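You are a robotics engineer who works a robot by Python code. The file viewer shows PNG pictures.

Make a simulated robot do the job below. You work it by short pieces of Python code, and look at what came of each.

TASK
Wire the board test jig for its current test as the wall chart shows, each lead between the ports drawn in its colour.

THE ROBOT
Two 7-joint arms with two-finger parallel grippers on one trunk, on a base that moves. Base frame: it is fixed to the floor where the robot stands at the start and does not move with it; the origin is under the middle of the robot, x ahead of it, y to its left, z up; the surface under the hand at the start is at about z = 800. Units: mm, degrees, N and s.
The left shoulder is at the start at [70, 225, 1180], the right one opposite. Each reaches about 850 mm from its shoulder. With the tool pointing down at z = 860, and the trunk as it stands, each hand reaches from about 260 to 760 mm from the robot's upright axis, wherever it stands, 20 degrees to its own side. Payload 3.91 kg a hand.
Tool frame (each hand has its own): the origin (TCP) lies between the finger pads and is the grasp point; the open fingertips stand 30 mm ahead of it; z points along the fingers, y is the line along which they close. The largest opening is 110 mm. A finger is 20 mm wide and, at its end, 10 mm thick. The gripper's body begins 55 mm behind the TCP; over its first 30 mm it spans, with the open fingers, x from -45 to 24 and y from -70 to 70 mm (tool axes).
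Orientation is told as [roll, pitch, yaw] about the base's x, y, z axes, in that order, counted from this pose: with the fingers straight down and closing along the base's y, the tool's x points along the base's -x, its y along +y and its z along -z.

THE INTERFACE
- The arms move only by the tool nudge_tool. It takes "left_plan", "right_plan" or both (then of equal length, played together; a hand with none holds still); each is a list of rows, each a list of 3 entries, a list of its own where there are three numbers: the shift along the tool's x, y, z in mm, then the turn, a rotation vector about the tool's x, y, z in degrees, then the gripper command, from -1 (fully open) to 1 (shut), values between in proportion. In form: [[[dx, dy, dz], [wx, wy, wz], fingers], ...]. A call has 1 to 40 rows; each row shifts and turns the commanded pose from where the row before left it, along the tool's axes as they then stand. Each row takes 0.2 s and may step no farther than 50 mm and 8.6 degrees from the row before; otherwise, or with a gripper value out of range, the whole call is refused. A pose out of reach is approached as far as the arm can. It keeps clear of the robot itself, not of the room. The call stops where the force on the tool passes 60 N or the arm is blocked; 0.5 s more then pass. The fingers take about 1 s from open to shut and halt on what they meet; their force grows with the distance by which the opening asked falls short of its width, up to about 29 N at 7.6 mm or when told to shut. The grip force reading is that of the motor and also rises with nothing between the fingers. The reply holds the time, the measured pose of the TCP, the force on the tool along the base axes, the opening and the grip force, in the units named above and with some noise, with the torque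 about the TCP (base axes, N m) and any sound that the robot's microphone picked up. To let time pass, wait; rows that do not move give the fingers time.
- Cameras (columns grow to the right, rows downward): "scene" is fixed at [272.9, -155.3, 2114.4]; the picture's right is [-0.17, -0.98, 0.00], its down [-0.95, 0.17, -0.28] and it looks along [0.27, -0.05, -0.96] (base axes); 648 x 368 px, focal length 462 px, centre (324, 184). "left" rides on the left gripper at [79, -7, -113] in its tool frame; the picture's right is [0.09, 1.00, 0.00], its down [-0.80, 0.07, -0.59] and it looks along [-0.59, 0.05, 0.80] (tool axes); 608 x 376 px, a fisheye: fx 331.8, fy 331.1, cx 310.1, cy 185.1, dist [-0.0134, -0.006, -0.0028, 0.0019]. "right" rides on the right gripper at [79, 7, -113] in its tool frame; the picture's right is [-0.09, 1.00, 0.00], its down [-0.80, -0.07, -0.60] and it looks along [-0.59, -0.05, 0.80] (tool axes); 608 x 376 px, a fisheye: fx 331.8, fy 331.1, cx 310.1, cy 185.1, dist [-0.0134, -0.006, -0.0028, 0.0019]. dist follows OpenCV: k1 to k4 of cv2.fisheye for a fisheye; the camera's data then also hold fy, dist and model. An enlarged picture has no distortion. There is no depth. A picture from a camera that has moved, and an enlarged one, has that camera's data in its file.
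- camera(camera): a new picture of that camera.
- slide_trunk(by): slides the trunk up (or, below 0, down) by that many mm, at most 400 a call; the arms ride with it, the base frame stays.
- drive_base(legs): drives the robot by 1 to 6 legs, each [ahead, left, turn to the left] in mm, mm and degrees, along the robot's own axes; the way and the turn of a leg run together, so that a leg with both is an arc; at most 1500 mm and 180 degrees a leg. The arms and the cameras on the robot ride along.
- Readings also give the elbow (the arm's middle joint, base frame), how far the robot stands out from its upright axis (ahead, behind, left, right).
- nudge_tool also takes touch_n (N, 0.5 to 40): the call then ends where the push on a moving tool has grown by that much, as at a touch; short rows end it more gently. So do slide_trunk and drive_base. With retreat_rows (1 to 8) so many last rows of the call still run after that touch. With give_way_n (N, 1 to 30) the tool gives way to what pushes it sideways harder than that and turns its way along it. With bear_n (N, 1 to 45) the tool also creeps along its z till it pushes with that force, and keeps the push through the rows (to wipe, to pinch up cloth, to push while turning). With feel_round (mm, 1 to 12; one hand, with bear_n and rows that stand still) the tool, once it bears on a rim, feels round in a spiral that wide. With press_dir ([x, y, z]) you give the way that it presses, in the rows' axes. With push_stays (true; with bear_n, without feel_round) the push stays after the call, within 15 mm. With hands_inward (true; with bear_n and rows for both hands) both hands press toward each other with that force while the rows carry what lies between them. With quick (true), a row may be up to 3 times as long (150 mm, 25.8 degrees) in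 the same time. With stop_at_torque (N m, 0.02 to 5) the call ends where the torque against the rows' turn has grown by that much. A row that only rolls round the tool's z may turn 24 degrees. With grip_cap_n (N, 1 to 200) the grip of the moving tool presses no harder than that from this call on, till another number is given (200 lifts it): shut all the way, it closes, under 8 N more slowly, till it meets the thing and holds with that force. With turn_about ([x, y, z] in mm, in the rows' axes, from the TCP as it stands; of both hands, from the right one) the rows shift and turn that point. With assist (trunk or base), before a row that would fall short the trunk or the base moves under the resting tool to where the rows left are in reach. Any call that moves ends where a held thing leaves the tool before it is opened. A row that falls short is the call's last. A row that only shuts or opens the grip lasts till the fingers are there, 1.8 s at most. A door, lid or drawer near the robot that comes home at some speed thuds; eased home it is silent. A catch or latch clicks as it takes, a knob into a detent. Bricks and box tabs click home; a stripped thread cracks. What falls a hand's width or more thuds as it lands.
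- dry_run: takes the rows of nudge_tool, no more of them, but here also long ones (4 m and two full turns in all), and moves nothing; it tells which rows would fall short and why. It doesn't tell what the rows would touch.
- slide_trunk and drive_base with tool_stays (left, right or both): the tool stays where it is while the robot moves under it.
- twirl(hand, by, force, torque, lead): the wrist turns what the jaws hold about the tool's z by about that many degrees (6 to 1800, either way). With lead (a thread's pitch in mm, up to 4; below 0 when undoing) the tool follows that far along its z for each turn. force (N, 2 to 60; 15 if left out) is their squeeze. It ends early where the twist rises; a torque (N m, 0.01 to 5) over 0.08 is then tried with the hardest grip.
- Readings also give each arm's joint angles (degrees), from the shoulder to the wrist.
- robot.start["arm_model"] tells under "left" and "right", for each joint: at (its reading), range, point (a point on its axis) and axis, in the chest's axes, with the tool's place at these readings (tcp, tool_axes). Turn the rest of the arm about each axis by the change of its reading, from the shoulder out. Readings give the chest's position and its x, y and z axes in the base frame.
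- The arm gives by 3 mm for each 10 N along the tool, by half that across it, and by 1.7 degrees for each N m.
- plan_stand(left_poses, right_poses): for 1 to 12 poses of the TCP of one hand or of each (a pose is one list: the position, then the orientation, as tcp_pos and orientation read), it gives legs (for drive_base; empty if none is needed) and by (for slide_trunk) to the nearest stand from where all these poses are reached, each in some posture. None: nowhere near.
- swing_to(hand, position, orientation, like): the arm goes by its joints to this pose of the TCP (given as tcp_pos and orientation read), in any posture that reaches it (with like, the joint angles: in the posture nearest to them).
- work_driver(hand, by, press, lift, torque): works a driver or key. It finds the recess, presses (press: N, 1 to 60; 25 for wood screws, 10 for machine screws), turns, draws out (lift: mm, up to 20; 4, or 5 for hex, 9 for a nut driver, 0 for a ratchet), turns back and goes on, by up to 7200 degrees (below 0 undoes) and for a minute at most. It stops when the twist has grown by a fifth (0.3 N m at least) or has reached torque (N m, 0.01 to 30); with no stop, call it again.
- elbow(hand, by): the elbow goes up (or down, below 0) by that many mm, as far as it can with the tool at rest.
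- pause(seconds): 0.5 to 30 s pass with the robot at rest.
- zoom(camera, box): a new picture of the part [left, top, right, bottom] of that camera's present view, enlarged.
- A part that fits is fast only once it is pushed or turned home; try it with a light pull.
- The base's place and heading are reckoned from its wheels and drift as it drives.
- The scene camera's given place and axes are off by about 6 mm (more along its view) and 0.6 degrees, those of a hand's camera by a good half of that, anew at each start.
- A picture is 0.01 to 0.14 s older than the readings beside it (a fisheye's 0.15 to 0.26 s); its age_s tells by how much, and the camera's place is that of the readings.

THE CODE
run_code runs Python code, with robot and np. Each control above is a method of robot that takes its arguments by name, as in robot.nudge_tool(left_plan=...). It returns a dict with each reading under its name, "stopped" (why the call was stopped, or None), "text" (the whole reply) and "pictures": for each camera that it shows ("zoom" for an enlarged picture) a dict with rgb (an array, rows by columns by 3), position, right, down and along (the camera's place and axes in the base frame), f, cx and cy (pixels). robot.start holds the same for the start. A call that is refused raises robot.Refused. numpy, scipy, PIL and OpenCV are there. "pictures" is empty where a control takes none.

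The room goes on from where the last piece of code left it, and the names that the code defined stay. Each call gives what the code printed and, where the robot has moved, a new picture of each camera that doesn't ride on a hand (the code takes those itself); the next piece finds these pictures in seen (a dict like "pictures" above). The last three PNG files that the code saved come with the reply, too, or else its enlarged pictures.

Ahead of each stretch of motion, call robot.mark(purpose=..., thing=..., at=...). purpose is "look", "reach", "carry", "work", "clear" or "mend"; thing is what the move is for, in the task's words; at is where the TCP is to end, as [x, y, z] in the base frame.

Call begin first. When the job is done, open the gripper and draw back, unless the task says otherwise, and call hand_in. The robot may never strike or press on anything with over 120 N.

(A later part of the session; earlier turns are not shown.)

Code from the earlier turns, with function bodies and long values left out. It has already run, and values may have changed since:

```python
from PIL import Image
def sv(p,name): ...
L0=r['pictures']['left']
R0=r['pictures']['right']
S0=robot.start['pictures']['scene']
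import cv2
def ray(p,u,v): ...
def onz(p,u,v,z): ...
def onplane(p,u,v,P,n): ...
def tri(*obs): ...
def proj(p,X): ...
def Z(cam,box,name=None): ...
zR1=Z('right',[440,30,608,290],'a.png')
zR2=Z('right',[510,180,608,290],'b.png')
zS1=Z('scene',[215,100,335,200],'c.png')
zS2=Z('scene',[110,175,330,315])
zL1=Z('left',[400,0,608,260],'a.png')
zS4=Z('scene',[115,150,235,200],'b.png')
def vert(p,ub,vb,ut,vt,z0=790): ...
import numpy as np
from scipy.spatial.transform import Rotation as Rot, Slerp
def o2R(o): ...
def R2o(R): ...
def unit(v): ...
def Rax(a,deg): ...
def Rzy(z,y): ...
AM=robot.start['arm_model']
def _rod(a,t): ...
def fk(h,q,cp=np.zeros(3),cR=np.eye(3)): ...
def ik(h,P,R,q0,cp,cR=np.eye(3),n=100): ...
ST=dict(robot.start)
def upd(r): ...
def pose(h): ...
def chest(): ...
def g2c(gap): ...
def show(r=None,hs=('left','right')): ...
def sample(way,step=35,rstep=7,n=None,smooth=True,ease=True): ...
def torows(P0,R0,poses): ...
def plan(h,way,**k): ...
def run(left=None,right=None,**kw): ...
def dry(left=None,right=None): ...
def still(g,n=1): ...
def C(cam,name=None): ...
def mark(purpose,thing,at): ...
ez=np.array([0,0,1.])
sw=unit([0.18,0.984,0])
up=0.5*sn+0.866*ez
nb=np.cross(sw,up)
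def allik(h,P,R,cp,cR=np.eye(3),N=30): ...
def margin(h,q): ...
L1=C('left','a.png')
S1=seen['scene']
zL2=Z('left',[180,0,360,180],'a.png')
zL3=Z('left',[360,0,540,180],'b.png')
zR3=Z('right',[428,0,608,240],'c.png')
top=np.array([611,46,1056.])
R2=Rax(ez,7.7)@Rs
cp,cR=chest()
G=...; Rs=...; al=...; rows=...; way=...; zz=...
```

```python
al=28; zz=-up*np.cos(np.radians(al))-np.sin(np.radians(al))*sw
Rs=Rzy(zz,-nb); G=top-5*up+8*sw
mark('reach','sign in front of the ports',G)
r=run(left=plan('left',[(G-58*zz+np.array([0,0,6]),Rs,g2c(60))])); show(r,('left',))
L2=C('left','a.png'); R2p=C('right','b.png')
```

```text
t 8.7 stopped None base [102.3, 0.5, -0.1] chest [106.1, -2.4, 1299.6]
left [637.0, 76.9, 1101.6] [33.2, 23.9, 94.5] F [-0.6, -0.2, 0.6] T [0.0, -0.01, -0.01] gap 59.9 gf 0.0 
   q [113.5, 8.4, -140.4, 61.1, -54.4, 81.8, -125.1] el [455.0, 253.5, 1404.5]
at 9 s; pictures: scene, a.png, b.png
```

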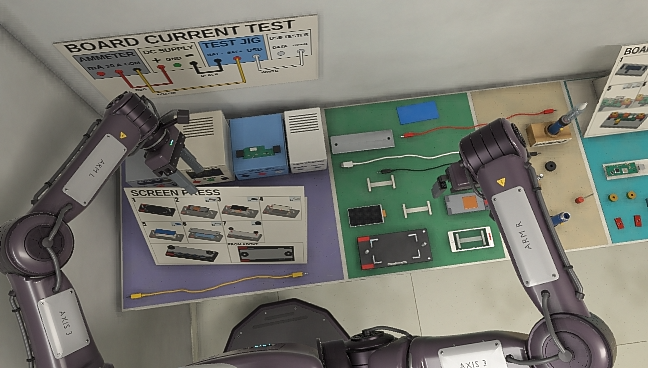

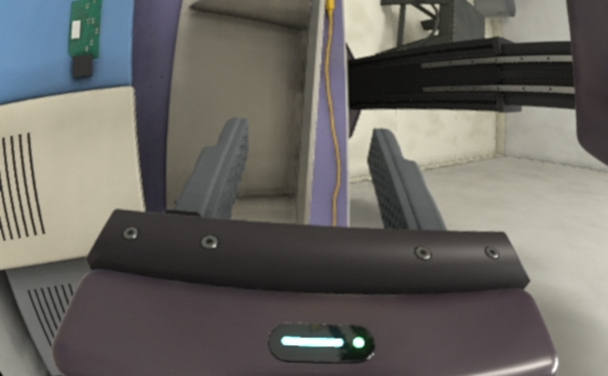

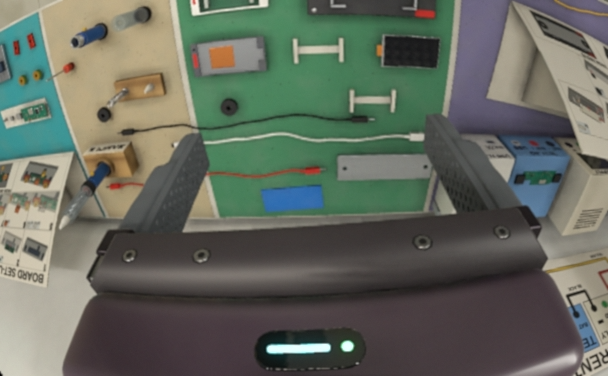

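```python
def draw(p,pts,name,col=(255,0,0),r=2,scale=1):
    im=p['rgb'].copy()
    if scale!=1: im=cv2.resize(im,None,fx=scale,fy=scale,interpolation=cv2.INTER_CUBIC)
    for X in pts:
        u,v=(proj(p,X)+0.5)*scale-0.5; cv2.circle(im,(int(round(u)),int(round(v))),r,col,1)
    Image.fromarray(im).save(name)
z=Z('left',[200,0,420,230])
P,R=pose('left')
pts=[top+s*sw for s in range(-60,100,10)]
draw(z,pts,'a.png')
draw(z,[P+R@np.array([x,y,30]) for x in (-10,10) for y in (-30,0,30)],'b.png')
```

```text
at 9 s; pictures: a.png, b.png
```

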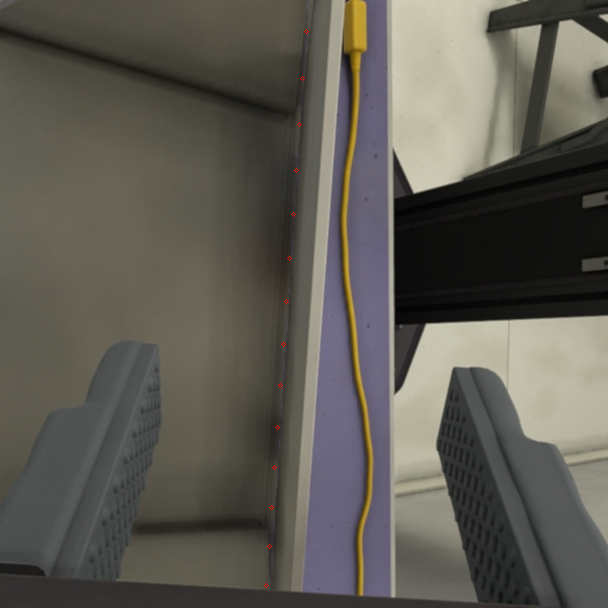

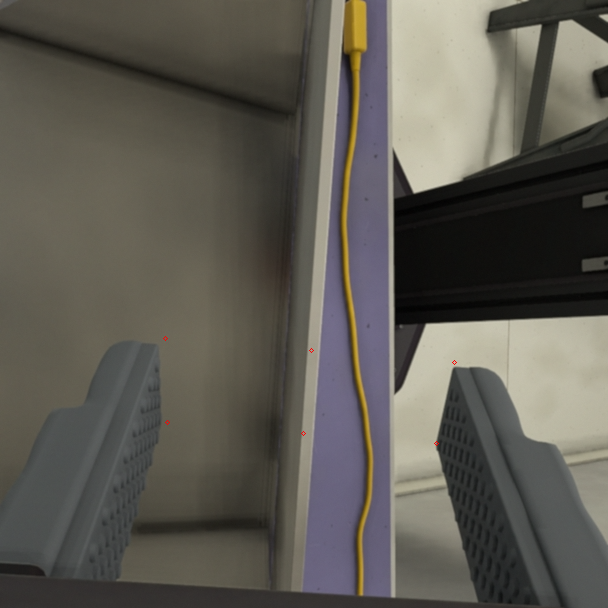

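```python
P,R=pose('left')
G=P+R@np.array([0,1.5,61])
mark('reach','sign in front of the ports',G)
rows=plan('left',[(G,R,g2c(30))],step=20)+still(1)
r=run(left=rows); show(r,('left',))
L3=C('left','a.png')
```

```text
t 10.8 stopped None base [102.3, 0.5, -0.1] chest [106.3, -2.5, 1299.6]
left [604.6, 56.3, 1057.0] [33.1, 23.8, 94.7] F [0.0, 0.8, 0.5] T [0.01, 0.03, -0.09] gap 2.8 gf 29.3 
   q [108.4, 13.7, -130.8, 69.5, -55.0, 68.6, -120.7] el [456.8, 279.3, 1380.1]
at 11 s; pictures: scene, a.png
```

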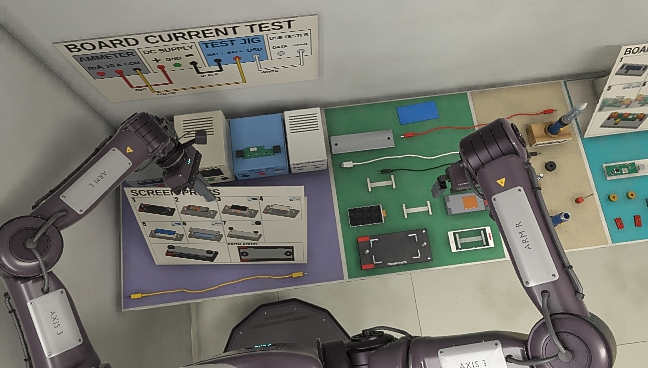

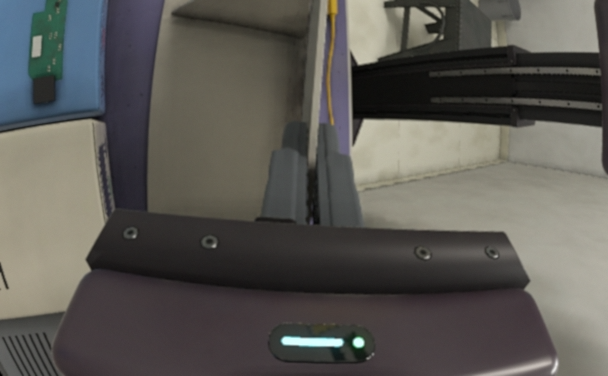

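```python
P,R=pose('left')
mark('carry','sign in front of the ports',P+[0,0,12])
rows=plan('left',[(P+[0,0,12],R,1)],n=6,ease=False)
r=run(left=rows,touch_n=15); print(r['text'])
L4=C('left','a.png')
```

```text
time_s: 12.4
left_tcp_pos: [605.5, 55.9, 1068.6]
left_orientation: [32.9, 24.0, 94.5]
left_wrist_force: [0.0, 0.1, -2.6]
left_torque: [0.04, -0.18, -0.01]
left_finger_gap: 2.8
left_grip_force: 28.7
left_joint angles: [110.0, 13.9, -130.7, 70.2, -55.6, 69.3, -120.5]
left_elbow: [457.3, 279.9, 1389.5]
right_tcp_pos: [467.9, -493.8, 1215.3]
right_orientation: [0.1, 0.2, -0.2]
right_wrist_force: [0.7, 0.2, 0.1]
right_torque: [0.0, -0.02, -0.01]
right_finger_gap: 109.6
right_grip_force: 0.0
right_joint angles: [6.8, 126.9, -5.0, 102.5, -84.0, 36.4, 100.6]
right_elbow: [173.2, -467.7, 1480.3]
left joints allow a turn about the tool's z of: [80.0, -310.0]
trunk travel left (down, up): [-794.0, 146.0]
robot x, y, heading: [102.3, 0.5, -0.1]
stands out: [664.0, 265.0, 361.0, 563.0]
chest position: [106.3, -2.5, 1299.6]
chest axes: [[1.0, -0.0021, -0.0041], [0.0021, 1.0, 0.0016], [0.0041, -0.0016, 1.0]]
at 12 s; pictures: scene, a.png
```

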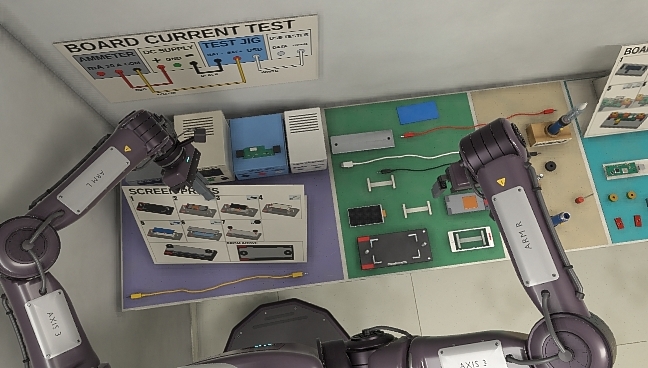

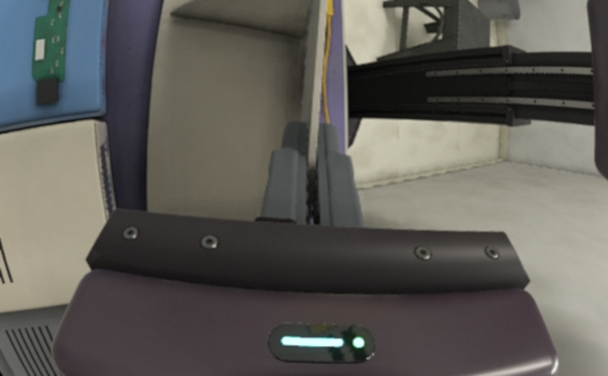

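```python
SIGN0=(np.array([604.6,56.3,1057.0]),o2R([33.1,23.8,94.7]))
lib2=r'''
from scipy.optimize import least_squares
CAL={'left':np.zeros(6),'right':np.zeros(6),'scene':np.zeros(6)}
def corr(p,cam,c=None,b=None):
    c=CAL[cam] if c is None else c
    M=np.c_[p['right'],p['down'],p['along']]; u,s,vt=np.linalg.svd(M); M=u@vt
    M2=M@Rot.from_rotvec(np.radians(c[:3])).as_matrix(); pos=np.array(p['position'],float)+M@c[3:]
    if b is not None:
        Rb=Rot.from_rotvec([0,0,np.radians(b[2])]).as_matrix(); M2=Rb@M2; pos=Rb@pos+np.array([b[0],b[1],0])
    q=dict(p); q.update(position=pos,right=M2[:,0],down=M2[:,1],along=M2[:,2]); return q
OBS=[]  # (name,cam,stand,pic,u,v,sigma_px)
def ob(name,cam,stand,p,u,v,s=2.0): OBS.append((name,cam,stand,{k:x for k,x in p.items() if k!='rgb'},u,v,s))
PTS={}; BASE={}
def ba(ref,verbose=True,extra=None):
    names=sorted({o[0] for o in OBS if sum(x[0]==o[0] for x in OBS)>1}); obs=[o for o in OBS if o[0] in names]
    stands=sorted({o[2] for o in obs if o[1]!='scene'}-{ref})
    X0=np.array([PTS[n] if n in PTS else tri(*[(o[3],o[4],o[5]) for o in obs if o[0]==n])[0] for n in names])
    cams=['left','right','scene']; idx={n:i for i,n in enumerate(names)}
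    def un(x): return {c:x[6*i:6*i+6] for i,c in enumerate(cams)},{s:x[18+3*i:21+3*i] for i,s in enumerate(stands)},x[18+3*len(stands):].reshape(-1,3)
    def res(x):
        cs,bs,X=un(x); r=[]; cache={}
        for n,cam,st,p,u,v,s in obs:
            key=(cam,st,tuple(p['position']),tuple(p['along']))
            if key not in cache:
                q=corr(p,cam,cs[cam],bs.get(st) if cam!='scene' else None); cache[key]={k:q[k] for k in('position','right','down','along')}
            q=dict(p); q.update(cache[key])
            sg=np.hypot(s,p['f']*0.0012)
            r+=list((proj(q,X[idx[n]])-[u,v])/sg)
        for c in cams: r+=list(cs[c]/(np.array([.6]*3+[6,6,10]) if c=='scene' else np.array([.35]*3+[3.5]*3)))
        for s in stands: r+=list(bs[s]/[4,4,.3])
        if extra: r+=list(extra(cs,{n:X[idx[n]] for n in names}))
        return np.array(r)
    x0=np.r_[np.concatenate([CAL[c] for c in cams]),np.concatenate([BASE.get(s,np.zeros(3)) for s in stands]+[[]]),X0.ravel()]
    sol=least_squares(res,x0,loss='soft_l1',f_scale=2,x_scale='jac'); cs,bs,X=un(sol.x)
    CAL.update(cs); BASE.clear(); BASE.update(bs); PTS.update({n:X[idx[n]] for n in names})
    if verbose:
        for c in cams: print(c,[round(float(v),2) for v in cs[c]])
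        print('stands',bs); rr=res(sol.x)
        for n in names: print(n,PTS[n],[round(float(np.hypot(*rr[2*i:2*i+2])),1) for i,o in enumerate(obs) if o[0]==n])
'''
open('lib2.py','w').write(lib2); exec(lib2)
cams={id(zL1):('left',0),id(L0):('left',0),id(zL2):('left',1),id(zL3):('left',1),id(zR1):('right',0),id(zR2):('right',0),id(zR3):('right',1)}
def obs(name,*lst):
    for p,u,v in lst:
        c,s=cams.get(id(p),('scene',0)); ob(name,c,s,p,u,v)
obs('s_tr',(zL2,101,115),(zR3,359,426),(zR2,533,484),(zS1,431,317))
obs('s_tl',(zL3,480,443),(zL1,269,560),(zS4,47,252))
obs('s_bl',(zL3,385,80),(zL1,201,259),(zS2,157,236))
obs('s_br',(zR3,217,124),(zR1,287,175),(zS2,553,233))
obs('s_fr',(zR3,118,343),(zR1,169,367),(zS1,443,356))
obs('BAT+',(zL2,418,304),(zR3,217,414),(zR2,174,217),(zS1,277,272))
obs('BAT-',(zL2,496,316),(zR3,259,413),(zR2,258,215))
obs('USB',(zL2,339,294),(zR3,174,415),(zS1,339,265))
obs('DATA',(zL2,235,277),(zR3,120,417),(zS1,417,255))
obs('minus',(zL2,592,329),(zR3,315,412),(zR2,364,213))
obs('dc_tfl',(zL3,178,448),(zR3,525,465),(zS4,332,161))
obs('jig_tfl',(zL2,544,350),(zR3,317,435),(zR2,374,280),(zS1,172,261))
obs('ytip0',(zR3,236,83),(zR1,308,137),(zS2,554,259))
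zR4=Z('right',[280,20,460,200],'a.png'); zR5=Z('right',[90,20,290,220],'b.png'); zS7=Z('scene',[320,95,500,200],'c.png')
```

```text
at 12 s; pictures: a.png, b.png, c.png
```

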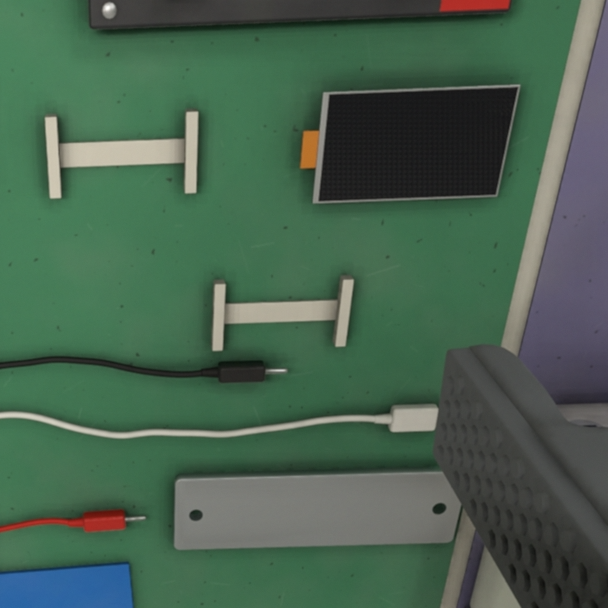

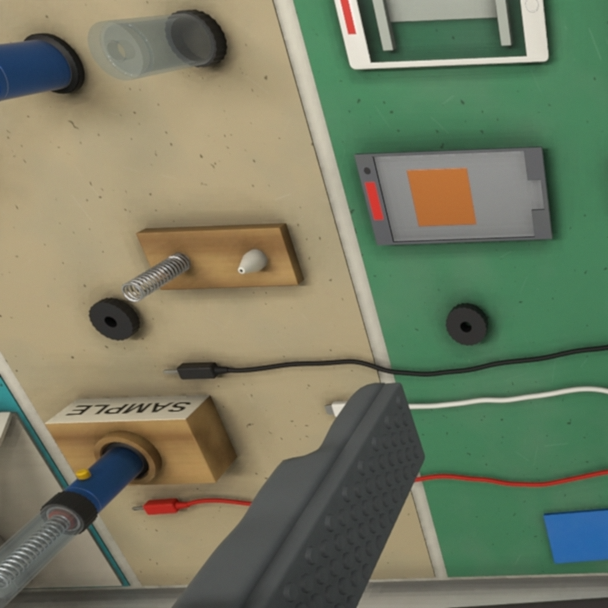

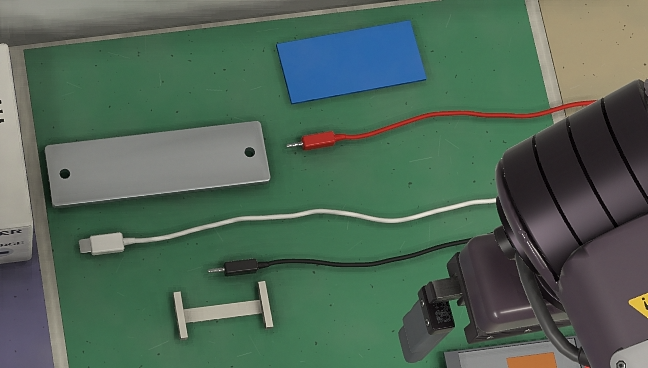

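```python
def crop(p,box,s,name=None):
    l,t,r,b=box; im=cv2.resize(p['rgb'][t:b,l:r],None,fx=s,fy=s,interpolation=cv2.INTER_CUBIC)
    q=dict(p); q.update(rgb=im,f=p['f']*s,fy=p.get('fy',p['f'])*s,cx=(p['cx']-l+.5)*s-.5,cy=(p['cy']-t+.5)*s-.5)
    if name: sv(q,name)
    return q
cL1=crop(L1,(0,0,210,140),4,'a.png'); cL0=crop(L0,(0,0,210,210),4,'b.png'); cR0=crop(R0,(200,20,480,225),3,'c.png')
```

```text
at 12 s; pictures: a.png, b.png, c.png
```

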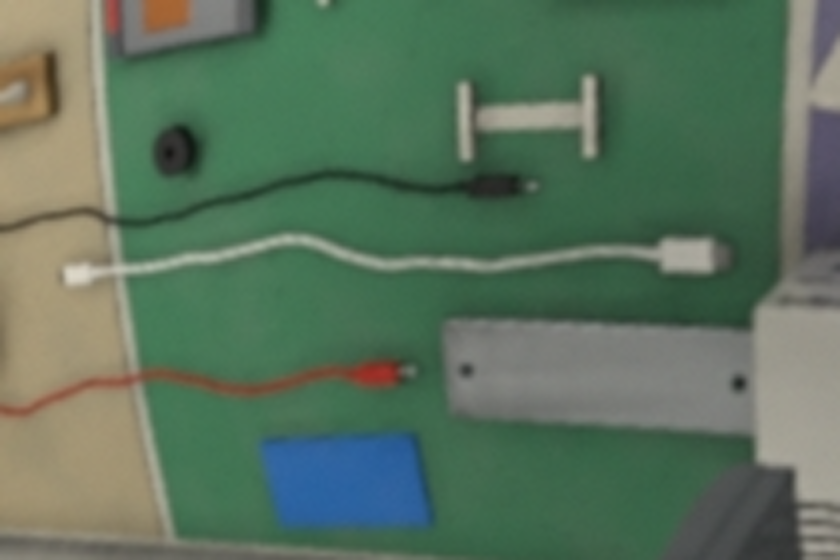

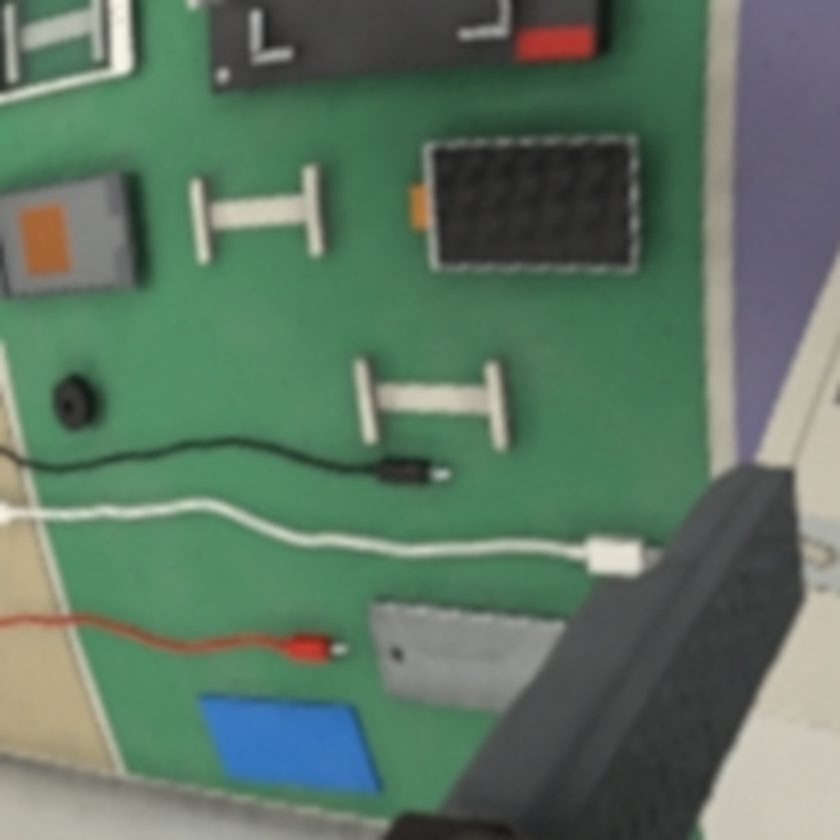

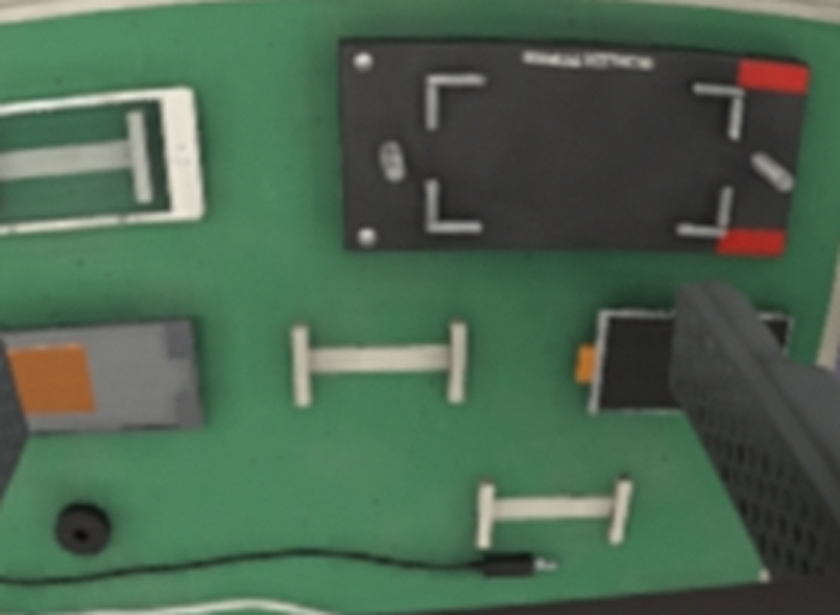

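```python
cams.update({id(cL1):('left',1),id(cL0):('left',0),id(cR0):('right',0),id(zR4):('right',1),id(zR5):('right',1)})
obs('hole_r',(cL1,467,371),(cL0,397,654),(zR4,196,515),(zS7,249.5,152.5))
obs('hole_l',(cL1,739,383),(zR4,439,508),(zS7,65,174),(zL2,64.5,353))
obs('blue_fl',(cL1,416,434),(cL0,356,705),(zR4,130,564),(zS7,292,103))
obs('blue_fr',(cL1,262,438),(cL0,200,694),(zR5,544,515),(zS7,427,79))
obs('blue_br',(cL1,279,526),(cL0,227,779),(zR5,552,563),(zS7,409,20))
obs('H1',(cL1,528,116),(cL0,433,399),(cR0,553,508),(zR4,281,312),(zS7,223,311))
obs('H2',(cL0,258,212),(cR0,379,359),(zR4,122,153))
obs('stud',(cL0,223,75),(cR0,367,237),(zR4,109.5,10))
obs('knob',(cL1,173,152),(cL0,72,403),(cR0,81,533),(zR5,466,325))
obs('redplug',(cL1,379,373),(cL0,311,648),(zR4,104,521),(zS7,319,140))
obs('blkplug',(cL1,494,185),(cL0,404,471),(cR0,509,565),(zR4,241,372),(zS7,241,267))
obs('whtplug',(cL1,688,255),(cL0,614,555),(zR4,414,418),(zS7,107,243))
ba(ref=1)
```

```text
left [-0.14, 0.2, 0.06, 0.42, -0.96, -1.29]
right [0.31, -0.09, 0.0, -0.08, 2.18, 0.78]
scene [-0.18, 0.61, 0.37, 0.44, 2.64, 6.29]
stands {0: array([ 0.2, -0.2,  0. ])}
BAT+ [690.6 -63.3 832.2] [0.5, 0.5, 0.3, 0.0]
BAT- [693.9 -15.1 831.7] [0.5, 0.8, 0.5]
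DATA [ 683.8 -173.2  833.7] [0.3, 0.7, 0.2]
H1 [ 608.  -400.6  798.9] [0.6, 0.6, 1.5, 0.6, 0.1]
H2 [ 513.  -486.3  797.7] [0.9, 1.3, 0.5]
USB [ 688.6 -111.4  831.6] [0.7, 0.9, 0.4]
blkplug [ 642.6 -423.7  800.7] [0.5, 0.5, 0.9, 0.8, 0.1]
blue_br [ 840.2 -623.8  800.1] [0.5, 0.7, 1.0, 1.0]
blue_fl [ 782.8 -500.9  796.3] [0.5, 0.6, 1.0, 0.4]
blue_fr [ 782.9 -623.5  796.3] [1.0, 0.2, 0.9, 0.4]
dc_tfl [704.1 148.8 943.8] [0.2, 0.3, 0.5]
hole_l [ 751.6 -293.1  803.5] [0.6, 0.4, 0.2, 0.5]
hole_r [ 742.3 -453.7  804. ] [0.2, 0.1, 0.3, 0.3]
jig_tfl [696.7   9.8 880.2] [0.6, 0.4, 0.5, 0.4]
knob [ 596.6 -649.4  803.1] [0.4, 0.0, 0.4, 0.2]
minus [696.9  44.9 832.4] [0.2, 0.1, 0.2]
redplug [ 743.  -515.3  801.6] [0.7, 0.6, 0.3, 0.1]
s_bl [491.8 267.5 803.9] [0.1, 0.2, 0.4]
s_br [ 417.9 -146.3  805.2] [0.5, 0.4, 0.3]
s_fr [ 607.3 -179.4  801.6] [0.1, 0.4, 0.4]
s_tl [ 639.5  243.  1062.1] [0.7, 0.7, 0.6]
s_tr [ 567.4 -171.4 1063.6] [0.9, 0.7, 0.5, 0.3]
stud [ 445.7 -487.4  810.4] [0.7, 0.9, 0.4]
whtplug [ 683.4 -316.5  802.7] [0.4, 0.4, 0.2, 0.1]
ytip0 [ 390.8 -142.2  805.3] [0.0, 0.1, 0.2]
at 12 s; pictures: none, as the robot has not moved
```

```python
def cS(p): return corr(p,'scene')
def cL(p): return corr(p,'left')
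def cRr(p): return corr(p,'right')
fn=unit([np.cos(np.radians(3.4)),-np.sin(np.radians(3.4)),0]); fw=np.cross(ez,fn); F0=np.array([690.6,-63.3,832])
for n,o in dict(plus=[(cL(zL3),104,382),(cS(zS4),441,221)],GND=[(cL(zL3),56,376),(cS(zS4),517,212)],COM=[(cL(zL3),176,393),(cS(zS4),329,236)],A10=[(cL(zL3),227,400),(cS(zS4),245,247)],mA=[(cL(zL3),279,408)],CHARGE=[(cL(zL2),148,265),(cS(zS1),481,247)],
   ammTL=[(cL(zL3),352,450),(cS(zS4),58,223)],usbTR=[(cL(zL2),76,294),(cS(zS1),515,218)],usbTL=[(cL(zL2),270,321),(cS(zS1),379,232)]).items():
    print(n,[onplane(*x,F0,fn) for x in o])
S=cS(S1)
print('edge',[onz(S,u,v,797) for u,v in [(122,310),(346,280),(612,245)]], [onz(cRr(zR3),u,v,797) for u,v in [(0,36),(300,23),(600,10)]])
print('left edge',[onz(cL(zL1),u,v,797) for u,v in [(370,141),(228,362)]],[onz(S,u,v,797) for u,v in [(120,140)]])
print('back',[onz(S,u,v,797) for u,v in [(330,106),(470,91)]])
print('yellow',[onz(cRr(zR3),u,v,803) for u,v in [(236,83),(252,82),(293,79),(400,88),(500,72),(600,52)]])
print('yellowL',[onz(cL(zL1),u,v,803) for u,v in [(333,184),(323,182),(294,178),(175,153),(110,131)]])
print('press',[onz(cRr(cR0),u,v,805) for u,v in [(807,63),(785,255)]], 'screen',[onz(cRr(zR4),u,v,800) for u,v in [(519,86),(498,195),(314,203)]])
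print('H1',[onz(cRr(zR4),u,v,800) for u,v in [(219,281),(218,350),(347,277),(340,346)]])
print('plate',[onz(cRr(zR4),u,v,803) for u,v in [(175,478),(175,549),(450,470)]])
print('stand',[onz(cRr(zR5),u,v,797) for u,v in [(210,396),(236,458)]], 'far plugs',[onz(cRr(zR5),u,v,803) for u,v in [(197,371),(160,507)]])
```

```text
plus [array([701.8, 125. , 829.6]), array([701.8, 125.5, 829.5])]
GND [array([699.4,  84.8, 832.3]), array([699.4,  85.2, 829.7])]
COM [array([705.4, 185.2, 830.5]), array([705.4, 185.6, 826.2])]
A10 [array([708. , 229.2, 829.2]), array([708.1, 230.6, 824.2])]
mA [array([710.6, 273.9, 830. ])]
CHARGE [array([ 681.1, -223.6,  835.7]), array([ 681.1, -224. ,  835. ])]
ammTL [array([712. , 297.7, 902.8]), array([712.1, 299.1, 898.9])]
usbTR [array([ 679.8, -244.9,  901.1]), array([ 679.5, -250. ,  895.6])]
usbTL [array([ 685.9, -143.1,  899.8]), array([ 685.6, -147.6,  899.8])]
edge [array([386.8, 372. , 797. ]), array([ 354. , -244.3,  797. ]), array([  311.5, -1010.9,   797. ])] [array([ 343.1, -337.4,  797. ]), array([ 357.2, -101. ,  797. ]), array([371. , 130.2, 797. ])]
left edge [array([386.3, 370.8, 797. ]), array([597.9, 362. , 797. ])] [array([885.7, 345.5, 797. ])]
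back [array([ 882.2, -299.4,  797. ]), array([ 854. , -741.2,  797. ])]
yellow [array([ 390.8, -140.6,  803. ]), array([ 391.4, -127.7,  803. ]), array([392.5, -94.8, 803. ]), array([406.7,  -3.2, 803. ]), array([403.5,  72.4, 803. ]), array([397.7, 143.8, 803. ])]
yellowL [array([419.8, 355.5, 803. ]), array([419.2, 345.3, 803. ]), array([418.5, 317. , 803. ]), array([410. , 200.5, 803. ]), array([399.8, 137.4, 803. ])]
press [array([ 371., -290.,  805.]), array([ 463.7, -292.6,  805. ])] screen [array([ 499.5, -282.4,  800. ]), array([ 552.9, -284.6,  800. ]), array([ 548. , -383.7,  800. ])]
H1 [array([ 586.6, -435.9,  800. ]), array([ 628.6, -437.1,  800. ]), array([ 590.9, -363.2,  800. ]), array([ 632.7, -364.6,  800. ])]
plate [array([ 713.4, -466.6,  803. ]), array([ 770., -469.,  803.]), array([ 723.6, -289.4,  803. ])]
stand [array([ 639.7, -873.5,  797. ]), array([ 699.5, -877.9,  797. ])] far plugs [array([ 614.8, -869.5,  803. ]), array([ 740. , -963.5,  803. ])]
at 12 s; pictures: none, as the robot has not moved
```

```python
z1=crop(L0,(430,0,520,60),8,'a.png')
z2=Z('scene',[150,295,260,368],'b.png')
z3=crop(S0,(60,80,180,200),6,'c.png')
for uv in [(252,75),(283,75),(283,0),(310,0)]: print(uv,onz(cRr(zR1),*uv,0),onz(cRr(zR1),*uv,80))
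for uv in [(78,84),(102,88),(103,0),(125,0)]: print(uv,onz(cL(zL1),*uv,0),onz(cL(zL1),*uv,80))
```

```text
(252, 75) [454.  372.1   0. ] [443.2 315.1  80. ]
(283, 75) [460.  438.2   0. ] [448.7 376.9  80. ]
(283, 0) [327.6 381.9   0. ] [325.1 324.3  80. ]
(310, 0) [332.4 435.3   0. ] [329.6 374.2  80. ]
(78, 84) [310.4 377.7   0. ] [316.5 349.9  80. ]
(102, 88) [312.3 432.7   0. ] [318.3 401.5  80. ]
(103, 0) [178.2 381.3   0. ] [192.6 353.3  80. ]
(125, 0) [174.2 425.6   0. ] [188.9 394.8  80. ]
at 12 s; pictures: a.png, b.png, c.png
```

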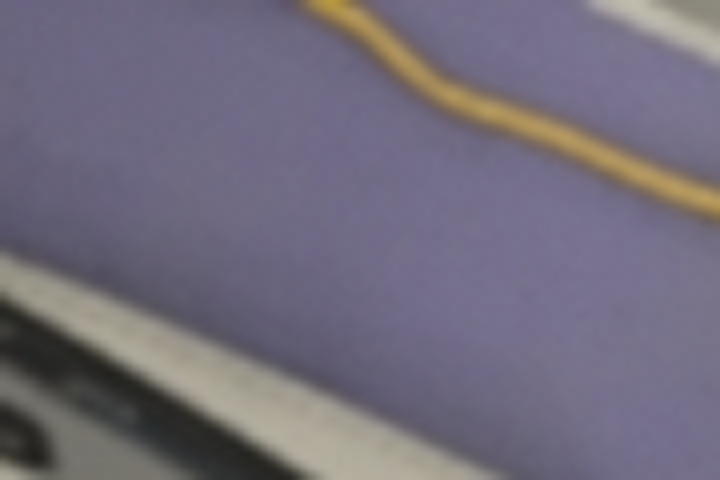

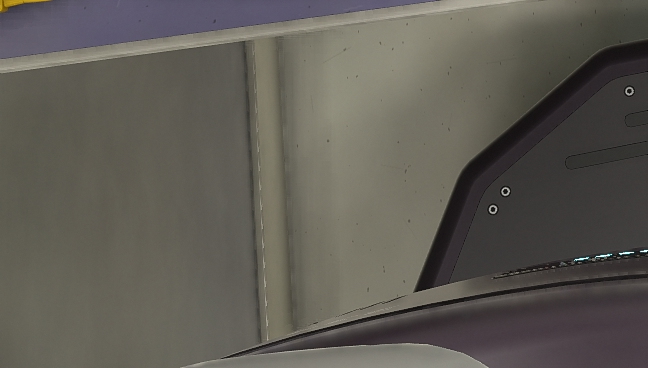

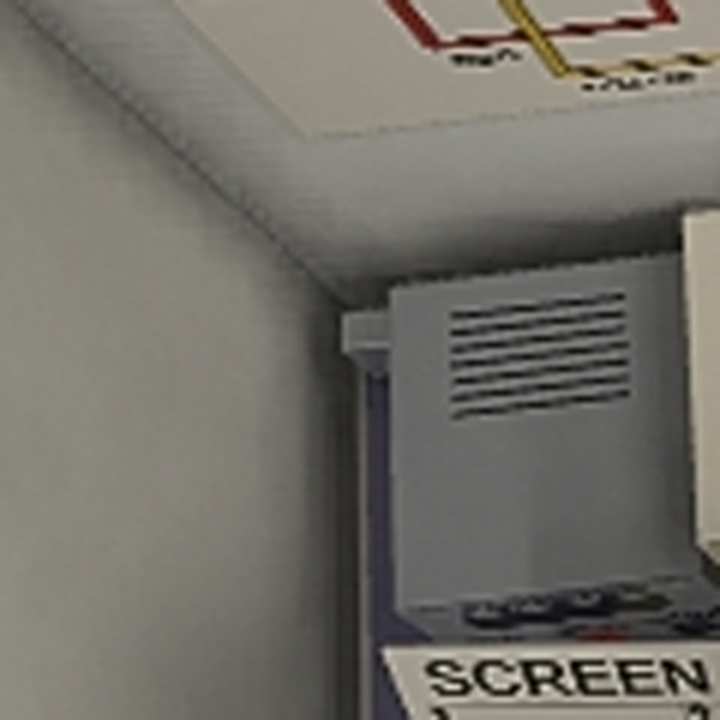

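```python
lib3=r'''
TZ=797.
def F(s,d=0,z=832.): # bench coords: s along the faces (left +), d out from the faces
    X=F0+s*fw-d*fn; X[2]=z; return X
def toF(X): X=np.array(X,float)-F0; return np.array([X@fw,-X@fn,X[2]+F0[2]])
def boxd(X,c,A,h):
    q=np.abs((X-c)@A)-h; return np.linalg.norm(np.maximum(q,0),axis=1)+np.minimum(q.max(1),0)
FA=np.c_[fn,fw,ez]
INST={'usb':(-187,-82,901),'jig':(-73,74,882),'dc':(83,213,945),'amm':(222,364,903)}
SG={'c':np.array([455.,60.6,TZ]),'yaw':-9.9}
def scene_d(X):
    d={}
    for n,(a,b,t) in INST.items():
        d[n]=boxd(X,F((a+b)/2,-80,(t+TZ)/2),FA,np.array([80,(b-a)/2,(t-TZ)/2]))
    d['pcb']=boxd(X,F(0,-42,888),FA,np.array([20,62,7]))
    d['table']=boxd(X,F(-800,66,TZ-20),FA,np.array([266,1220,20]))
    d['wallL']=(F(437)-X)@fw; d['wallB']=(F(0,-205)-X)@fn
    A=Rax(ez,SG['yaw']); n_,w_=A[:,0],A[:,1]; u_=0.5*n_+0.866*ez; c=SG['c']
    d['board']=boxd(X,c+u_*154,np.c_[np.cross(w_,u_),w_,u_],np.array([3,210,155]))
    d['foot']=boxd(X,c+n_*97+2*ez,A,np.array([97,210,3]))
    Y=(X-c)@A
    d['wedge']=np.max([np.abs(Y[:,1])-128,(Y[:,0]-193)*0.957+Y[:,2]*0.29,-Y[:,0]*0.866+Y[:,2]*0.5,-Y[:,2]],axis=0)
    return d
def _grid(xs,ys,zs): return np.array([[x,y,z] for x in xs for y in ys for z in zs],float)
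HB=np.vstack([_grid([-45,-10,26],[-70,-35,0,35,70],[-55,-85]),_grid([-45,35],[-62,0,62],[-110,-135])])
HC=_grid([55,100],[-25,25],[-95,-135])
def handpts(P,R): return {'body':(P+HB@R.T,0),'cam':(P+HC@R.T,0),'j7':(np.array([P-R[:,2]*150]),42)}
def armpts(h,q,cp,cR):
    P,R,pts,ax=fk(h,q,cp,cR); o=handpts(P,R)
    o['j6']=(np.array([pts[5]+ax[5]*t for t in(-18,0,18)]),38)
    o['j5']=(np.array([pts[4]+ax[4]*t for t in(-18,0,18)]),42)
    o['fore']=(np.array([pts[3]*t+pts[4]*(1-t) for t in np.linspace(0,1,12)]),46)
    o['elbow']=(pts[3:4],82)
    return o,pts
def clear(o,skip=()):
    out=[]
    for k,(X,r) in o.items():
        for n,v in scene_d(X).items():
            if n not in skip: out.append((round(float(v.min()-r)),k,n))
    out.sort(); return out
def swivels(h,P,R,cp,cR,q0):
    q,ok=ik(h,P,R,q0,cp,cR)
    if not ok:
        qs=allik(h,P,R,cp,cR,N=10)
        if not qs: return []
        q=qs[0]
    out=[q]; rg=np.array(AM[h]['range'])
    for sg in (1,-1):
        x=q.copy(); prev=None
        for i in range(30):
            p,Rc,pts,axs=fk(h,x,cp,cR); J=np.vstack([np.cross(axs,p-pts).T/200,axs.T]); nv=np.linalg.svd(J)[2][-1]
            nv=nv*(sg if prev is None else np.sign(nv@prev)); prev=nv
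            y=x+nv*12
            if (y<rg[:,0]+2).any() or (y>rg[:,1]-2).any(): break
            x,ok=ik(h,P,R,y,cp,cR)
            if not ok: break
            out.append(x)
    return out
def plugR(pin,tilt):
    """tool orientation for a plug whose pin points along pin (level), fingers leaning toward the pin by tilt"""
    pin=unit(pin); t=np.radians(tilt); return Rzy(pin*np.sin(t)-ez*np.cos(t),np.cross(ez,pin))
'''
open('lib3.py','w').write(lib3); exec(lib3)
PORT={'CHARGE':F(-160.8,0,835),'USB':F(-48,0,832),'BAT+':F(0),'BAT-':F(48),'minus':F(108),'plus':F(189),'COM':F(249,0,830),'10A':F(293.5,0,830)}
print('sign now',toF(SG['c']),'edge',toF([386.8,372,797]),toF([354,-244,797]),toF([357,-101,797]),'wall',toF([450,388,0]))
SG['c']=F(110,355,TZ); SG['yaw']=-3.4
qR=ST['right_joint angles']
for bx,by,yaw,cz in [(102,0,0,1300),(102,40,15,1300),(102,40,15,1220),(180,20,0,1300),(180,20,15,1300)]:
    cp=np.array([bx+4,by,cz]); cR=Rax(ez,yaw); print('stand',bx,by,yaw,cz)
    for n,tl in [('10A',15),('COM',15),('plus',23),('minus',23),('BAT+',15),('CHARGE',10)]:
        R=plugR(fn,tl); P=PORT[n]-fn*35-R[:,2]*26
        qs=swivels('right',P,R,cp,cR,qR)
        rs=[]
        for q in qs:
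            o,pts=armpts('right',q,cp,cR); o={k:o[k] for k in('j6','j5','fore')}; rs.append((round(pts[3][2]),clear(o)[0][0]))
        rs.sort(); print('  ',n,rs[::3],rs[-1:] , clear(handpts(P,R))[:2])
```

```text
sign now [109.7 242.5 797. ] edge [416.5 329.1 797. ] [-200.3  325.3  797. ] [-57.4 330.8 797. ] wall [436.2 266.9   0. ]
stand 102 0 0 1300
   10A [] [] [(16, 'body', 'dc'), (21, 'body', 'amm')]
   COM [] [] [(12, 'body', 'dc'), (21, 'body', 'amm')]
   plus [(1067, -48), (1069, -45), (1081, -44), (1109, -27), (1148, 3), (1188, 17)] [(1211, 19)] [(15, 'cam', 'wedge'), (25, 'body', 'dc')]
   minus [(1034, -48), (1036, -42), (1040, -43), (1045, -43), (1066, -43), (1102, -23), (1152, 17), (1208, 34)] [(1245, 26)] [(15, 'cam', 'wedge'), (25, 'body', 'dc')]
   BAT+ [(1018, -45), (1019, -41), (1022, -42), (1025, -37), (1033, -30), (1041, -42), (1068, -7), (1115, 18), (1171, 45), (1232, 63), (1291, 49)] [(1291, 49)] [(18, 'body', 'dc'), (27, 'body', 'usb')]
   CHARGE [(1010, 25), (1011, 33), (1012, 47), (1016, -12), (1019, 66), (1026, -29), (1032, 83)] [(1039, 86)] [(22, 'body', 'usb'), (45, 'body', 'jig')]
stand 102 40 15 1300
   10A [(1074, -48), (1076, -43), (1083, -41), (1097, -28), (1132, -1), (1170, 18), (1199, 27), (1223, 29)] [(1232, 33)] [(16, 'body', 'dc'), (21, 'body', 'amm')]
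   COM [(1049, -47), (1051, -46), (1055, -45), (1062, -47), (1077, -41), (1111, -8), (1153, 9), (1196, 37), (1239, 50)] [(1239, 50)] [(12, 'body', 'dc'), (21, 'body', 'amm')]
   plus [(1024, -49), (1025, -47), (1027, -44), (1032, -44), (1041, -47), (1063, -45), (1102, -15), (1155, 34), (1215, 41)] [(1235, 35)] [(15, 'cam', 'wedge'), (25, 'body', 'dc')]
   minus [(1009, -49), (1010, -45), (1012, -42), (1017, -41), (1024, -48), (1034, -46), (1061, -48), (1108, -7), (1167, 41), (1230, 43)] [(1251, 38)] [(15, 'cam', 'wedge'), (25, 'body', 'dc')]
   BAT+ [(1003, -48), (1003, -43), (1003, -42), (1005, -42), (1008, -48), (1011, -43), (1018, -31), (1033, -43), (1063, -5), (1117, 26), (1172, 52), (1227, 63), (1283, 65)] [(1321, 58)] [(18, 'body', 'dc'), (27, 'body', 'usb')]
   CHARGE [(1108, 90), (1167, 93), (1211, 94), (1245, 96), (1278, 97), (1319, 90)] [(1319, 90)] [(22, 'body', 'usb'), (45, 'body', 'jig')]
stand 102 40 15 1220
   10A [(1251, 14)] [(1251, 14)] [(16, 'body', 'dc'), (21, 'body', 'amm')]
   COM [(974, -53), (976, -49), (979, -48), (986, -49), (991, -49), (1002, -48), (1016, -45)] [(1027, -48)] [(12, 'body', 'dc'), (21, 'body', 'amm')]
   plus [(1110, 5)] [(1156, 44)] [(15, 'cam', 'wedge'), (25, 'body', 'dc')]
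   minus [(936, -49), (937, -50), (938, -49), (940, -45), (944, -55), (950, -56)] [(958, -57)] [(15, 'cam', 'wedge'), (25, 'body', 'dc')]
   BAT+ [(1128, 43), (1187, 61), (1249, 59)] [(1270, 56)] [(18, 'body', 'dc'), (27, 'body', 'usb')]
   CHARGE [(1267, 87), (1324, 78)] [(1359, 73)] [(22, 'body', 'usb'), (45, 'body', 'jig')]
stand 180 20 0 1300
   10A [] [] [(16, 'body', 'dc'), (21, 'body', 'amm')]
   COM [(1060, -48), (1063, -45), (1079, -41), (1110, -9), (1151, 14)] [(1164, 23)] [(12, 'body', 'dc'), (21, 'body', 'amm')]
   plus [(1030, -48), (1031, -47), (1034, -47), (1038, -44), (1051, -45), (1077, -36), (1122, 9), (1180, 43)] [(1201, 44)] [(15, 'cam', 'wedge'), (25, 'body', 'dc')]
   minus [(1012, -45), (1013, -46), (1015, -45), (1020, -45), (1025, -49), (1033, -47), (1055, -40), (1098, -3), (1162, 42)] [(1209, 44)] [(15, 'cam', 'wedge'), (25, 'body', 'dc')]
   BAT+ [(1067, 18), (1124, 47), (1190, 64), (1260, 67)] [(1283, 66)] [(18, 'body', 'dc'), (27, 'body', 'usb')]
   CHARGE [(1102, 93), (1158, 95), (1211, 97), (1263, 99), (1320, 95)] [(1320, 95)] [(22, 'body', 'usb'), (45, 'body', 'jig')]
stand 180 20 15 1300
   10A [(1268, 35)] [(1268, 35)] [(16, 'body', 'dc'), (21, 'body', 'amm')]
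   COM [(1030, -47), (1031, -44), (1033, -46), (1039, -48), (1043, -44), (1055, -46), (1087, -18), (1133, 41), (1187, 68)] [(1187, 68)] [(12, 'body', 'dc'), (21, 'body', 'amm')]
   plus [(1017, -48), (1018, -49), (1019, -46), (1021, -46), (1025, -47), (1029, -44), (1041, -40), (1069, -25), (1120, 36)] [(1140, 44)] [(15, 'cam', 'wedge'), (25, 'body', 'dc')]
   minus [(1003, -45), (1006, -46), (1010, -48), (1016, -45), (1018, -47), (1022, -47), (1028, -32), (1044, -22), (1085, 11), (1145, 44)] [(1168, 45)] [(15, 'cam', 'wedge'), (25, 'body', 'dc')]
   BAT+ [(1002, -47), (1004, -45), (1004, -23), (1005, -47), (1005, -19), (1006, -44)] [(1006, -40)] [(18, 'body', 'dc'), (27, 'body', 'usb')]
   CHARGE [(1117, 93), (1182, 95), (1221, 97), (1247, 98), (1270, 99), (1301, 100)] [(1301, 100)] [(22, 'body', 'usb'), (45, 'body', 'jig')]
at 12 s; pictures: none, as the robot has not moved
```

```python
from scipy.optimize import minimize
A=Rax(ez,-9.9); n_,w_=A[:,0],A[:,1]; u_=0.5*n_+0.866*ez; c0=np.array([455.,60.6,TZ])
SW=np.array([c0+s*210*w_+v for s in(-1,1) for v in (0*n_,193*n_,308*u_)]+[c0+75*n_+85*ez])
ST_=(SW-SIGN0[0])@SIGN0[1]   # sign corners in the left tool frame, last = centre of mass
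print(SW)
def signpts(P,R): return P+ST_@R.T
q0=np.array(ST['left_joint angles']); rgL=np.array(AM['left']['range'])
def evalq(q,cp):
    P,R,pts,ax=fk('left',q,cp); X=signpts(P,R); Fq=np.array([toF(x) for x in X[:6]])
    arm=np.array([toF(x) for x in pts[3:6]])
    wl=min((436-Fq[:,0]).min(),(436-arm[:,0]-[82,55,55]).min()); wb=min((Fq[:,1]+205).min(),(arm[:,1]+205-55).min())
    M=np.cross(X[6]-(P+R[:,2]*12),[0,0,-2.6])/1000; Mt=R.T@M
    return X[:6,2].min(),wl,wb,np.hypot(Mt[0],Mt[2]),abs(Mt[1]),P,R,pts,X
cp=np.array([179,0,1250.])
print(evalq(q0,np.array([106,-2.5,1300]))[:5])
for zt in (1300,1380,1450):
    def cost(q):
        z,wl,wb,m1,m2,P,R,pts,X=evalq(q,cp)
        return max(0,zt-z)**2+max(0,60-wl)**2+max(0,60-wb)**2+(max(0,m1-0.25)*600)**2+(max(0,m2-0.04)*1500)**2+0.05*np.sum((q-q0)**2)
    s=minimize(cost,q0,bounds=[(a+6,b-6) for a,b in rgL]); e=evalq(s.x,cp)
    print(zt,s.x.round(),np.round(e[:5],2),e[5],R2o(e[6])); print(e[7][3:6]); print(e[8])
im=crop(R0,(200,0,608,80),2)
draw(cRr(im),[[x,y,z] for x in (445,) for y in range(-300,301,100) for z in (0,300)],'a.png')
```

```text
[[ 418.9 -146.3  797. ]
 [ 609.  -179.5  797. ]
 [ 570.6 -172.8 1063.7]
 [ 491.1  267.5  797. ]
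 [ 681.2  234.3  797. ]
 [ 642.8  241.  1063.7]
 [ 528.9   47.7  882. ]]
(np.float64(811.7419410092925), np.float64(22.482144082342074), np.float64(154.1334870485938), np.float64(0.17218616520653762), np.float64(0.03645973817648725))
1300 [164. -14. 141.   8. -78. 109. 166.] [1592.4 -158.8   10.     0.3    0.3] [ 559.2  231.1 1765.4] [-62.6 -39.2  95.4]
[[ 340.3  165.8 1528.3]
 [ 431.2  107.3 1792.7]
 [ 396.5  160.  1833.1]]
[[ 884.1  318.5 1592.4]
 [ 899.6  166.  1709.7]
 [ 661.2  106.1 1599.1]
 [ 689.2  532.7 1896.6]
 [ 704.7  380.2 2013.9]
 [ 466.2  320.3 1903.3]
 [ 717.7  337.4 1762.4]]
1380 [164. -14. 141.   8. -78. 109. 166.] [1592.4 -158.8   10.     0.3    0.3] [ 559.2  231.1 1765.4] [-62.6 -39.2  95.4]
[[ 340.3  165.8 1528.3]
 [ 431.2  107.3 1792.7]
 [ 396.5  160.  1833.1]]
[[ 884.1  318.5 1592.4]
 [ 899.6  166.  1709.7]
 [ 661.2  106.1 1599.1]
 [ 689.2  532.7 1896.6]
 [ 704.7  380.2 2013.9]
 [ 466.2  320.3 1903.3]
 [ 717.7  337.4 1762.4]]
1450 [164. -14. 141.   8. -78. 109. 166.] [1592.4 -158.8   10.     0.3    0.3] [ 559.2  231.1 1765.4] [-62.6 -39.2  95.4]
[[ 340.3  165.8 1528.3]
 [ 431.2  107.3 1792.7]
 [ 396.5  160.  1833.1]]
[[ 884.1  318.5 1592.4]
 [ 899.6  166.  1709.7]
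 [ 661.2  106.1 1599.1]
 [ 689.2  532.7 1896.6]
 [ 704.7  380.2 2013.9]
 [ 466.2  320.3 1903.3]
 [ 717.7  337.4 1762.4]]
at 12 s; pictures: a.png
```

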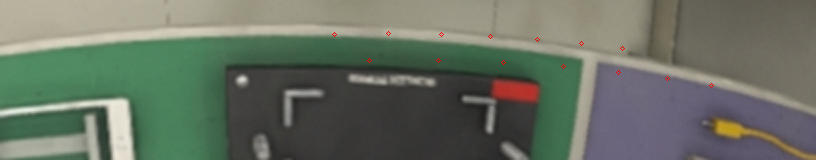

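```python
for cp in (np.array([150,-30,1250.]),):
  for zt in (1300,1380,1450):
    def res(q):
        z,wl,wb,m1,m2,P,R,pts,X=evalq(q,cp)
        return np.r_[max(0,zt-z),max(0,70-wl),max(0,70-wb),max(0,m1-0.25)*600,max(0,m2-0.03)*1500,0.2*(q-q0)]
    s=least_squares(res,q0,bounds=(rgL[:,0]+8,rgL[:,1]-8)); e=evalq(s.x,cp)
    print(zt,s.x.round(),[round(float(v),2) for v in e[:5]],e[5],R2o(e[6])); print(e[7][3:6]); print(e[8])
```

```text
1300 [ 162.    9. -121.   51.  -76.  104.  -59.] [1299.04, 83.15, 197.56, 0.25, 0.03] [ 533.1  -25.4 1563.7] [ 43.5  20.7 149.5]
[[ 317.6  230.2 1531.1]
 [ 489.1   84.8 1707.4]
 [ 557.4  112.  1692.7]]
[[ 539.9 -325.  1332.9]
 [ 683.2 -200.3 1299. ]
 [ 690.2 -195.6 1568.5]
 [ 264.4   -7.9 1334.4]
 [ 407.8  116.8 1300.6]
 [ 414.8  121.5 1570. ]
 [ 469.3 -108.5 1404.2]]
1380 [ 162.    0. -133.   29.  -56.  107.  -27.] [1377.63, 127.1, 111.19, 0.25, 0.03] [ 573.7   -8.8 1641.9] [ 43.8  20.7 170.9]
[[ 321.2  185.9 1531.4]
 [ 479.   100.6 1753.6]
 [ 546.5  128.8 1770.2]]
[[ 688.4 -286.8 1412.4]
 [ 776.8 -118.8 1377.6]
 [ 781.8 -110.4 1647. ]
 [ 316.7  -91.2 1413.3]
 [ 405.1   76.8 1378.5]
 [ 410.1   85.2 1647.9]
 [ 544.2 -110.2 1482.9]]
1450 [158.   9. -27.  59. -39.  97.  18.] [1436.55, 78.04, 544.94, 0.27, 0.03] [  44.3   48.5 1699.9] [46.9 19.8 92.5]
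[[ 312.7  235.6 1532.1]
 [ 187.2  157.8 1776.7]
 [ 180.9   98.5 1822. ]]
[[-219.6 -111.9 1481.3]
 [ -40.3 -167.7 1436.5]
 [ -17.5 -174.8 1705.1]
 [ -94.9  289.1 1481.3]
 [  84.4  233.4 1436.5]
 [ 107.2  226.3 1705.1]
 [ -68.8   61.1 1546.6]]
at 12 s; pictures: none, as the robot has not moved
```

```python
def simrows(h,rows,q=None,cp=None,cR=None,P=None,R=None):
    c0_,c1_=chest(); cp=c0_ if cp is None else cp; cR=c1_ if cR is None else cR
    q=np.array(ST[h+'_joint angles'] if q is None else q,float)
    P,R,_,_=fk(h,q,cp,cR); out=[]
    for d,w,g in rows:
        P=P+R@np.array(d); R=R@Rot.from_rotvec(w,degrees=True).as_matrix()
        q,ok=ik(h,P,R,q,cp,cR); out.append((q.copy(),ok,P,R,fk(h,q,cp,cR)[2]))
    return out
P,R=pose('left')
Rh=o2R([46.9,19.8,92.5])
def slerp(Ra,Rb,t): return Slerp([0,1],Rot.from_matrix([Ra,Rb]))(t).as_matrix()
HOLD=np.array([20,70,1735.])
way=[(P+[-8,-15,150],R),(P+[-40,-50,330],slerp(R,Rh,0.3)),(np.array([450,0,1590.]),slerp(R,Rh,0.6)),(np.array([250,30,1700.]),Rh),(HOLD,Rh)]
rows=plan('left',way,step=32); print(len(rows))
for q,ok,p,r_,pts in simrows('left',rows)[::2]:
    X=signpts(p,r_); print(ok,q.round(),p.round(),'el',pts[3].round(),'wall',round(436-toF(pts[3])[0]-82),'sign x',X[:,0].min().round(),X[:,0].max().round(),'zmin',X[:,2].min().round())
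print(dry(left=rows))
```

```text
34
True [ 112.   14. -130.   71.  -56.   70. -120.] [ 600.   56. 1085.] el [ 452.  283. 1396.] wall 23 sign x 416.0 679.0 zmin 824.0
True [ 118.   14. -130.   72.  -59.   75. -120.] [ 597.   50. 1143.] el [ 439.  280. 1428.] wall 26 sign x 413.0 676.0 zmin 882.0
True [ 126.   11. -132.   71.  -62.   83. -120.] [ 593.   43. 1206.] el [ 422.  268. 1462.] wall 39 sign x 409.0 672.0 zmin 944.0
True [ 133.    7. -136.   69.  -61.   94. -119.] [ 584.   33. 1267.] el [ 401.  246. 1495.] wall 63 sign x 394.0 660.0 zmin 1006.0
True [ 140.    2. -141.   66.  -57.  106. -116.] [ 573.   21. 1328.] el [ 376.  221. 1521.] wall 89 sign x 374.0 645.0 zmin 1066.0
True [ 145.    1. -140.   63.  -47.  113. -103.] [ 561.   10. 1388.] el [ 359.  217. 1536.] wall 94 sign x 353.0 629.0 zmin 1125.0
True [ 147.    8. -130.   64.  -31.  113.  -78.] [ 534.    5. 1444.] el [ 348.  253. 1542.] wall 58 sign x 319.0 598.0 zmin 1180.0
False [ 139.   18. -110.   65.   -0.  113.  -32.] [ 501.    3. 1498.] el [ 368.  300. 1516.] wall 11 sign x 279.0 563.0 zmin 1233.0
False [137.  20. -97.  65.   5. 113. -14.] [ 468.    1. 1551.] el [ 372.  311. 1508.] wall 0 sign x 240.0 527.0 zmin 1286.0
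False [135.  21. -85.  64.   5. 113.  -3.] [ 429.    3. 1598.] el [ 374.  312. 1505.] wall -2 sign x 193.0 484.0 zmin 1333.0
False [133.  20. -72.  67.   5. 113.   9.] [ 375.   10. 1629.] el [ 381.  310. 1500.] wall 0 sign x 131.0 431.0 zmin 1364.0
False [134.  18. -62.  67.  -0. 113.  15.] [ 320.   18. 1659.] el [ 378.  299. 1507.] wall 11 sign x 68.0 379.0 zmin 1394.0
True [135.  14. -53.  65.  -3. 113.  22.] [ 265.   26. 1689.] el [ 371.  283. 1518.] wall 28 sign x 6.0 327.0 zmin 1424.0
True [138.  13. -46.  67.  -8. 108.  25.] [ 206.   36. 1706.] el [ 361.  281. 1527.] wall 30 sign x -56.0 269.0 zmin 1442.0
True [140.  13. -39.  70. -13. 103.  28.] [ 145.   46. 1716.] el [ 350.  279. 1537.] wall 33 sign x -118.0 208.0 zmin 1451.0
True [144.  11. -32.  70. -17.  98.  31.] [  83.   57. 1725.] el [ 333.  271. 1550.] wall 42 sign x -179.0 146.0 zmin 1460.0
True [149.   9. -27.  68. -19.  94.  34.] [  27.   67. 1733.] el [ 310.  262. 1565.] wall 52 sign x -236.0 89.0 zmin 1469.0
left hand would fall short: row 16, 17, 18 (row 16: joint 6 at its end (1 is at the shoulder); short by 11.0 mm and 1.0 degrees; another posture of the arm reaches the last pose; with assist the robot looks for a place from which the rows are in reach)
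at 12 s; pictures: scene
```

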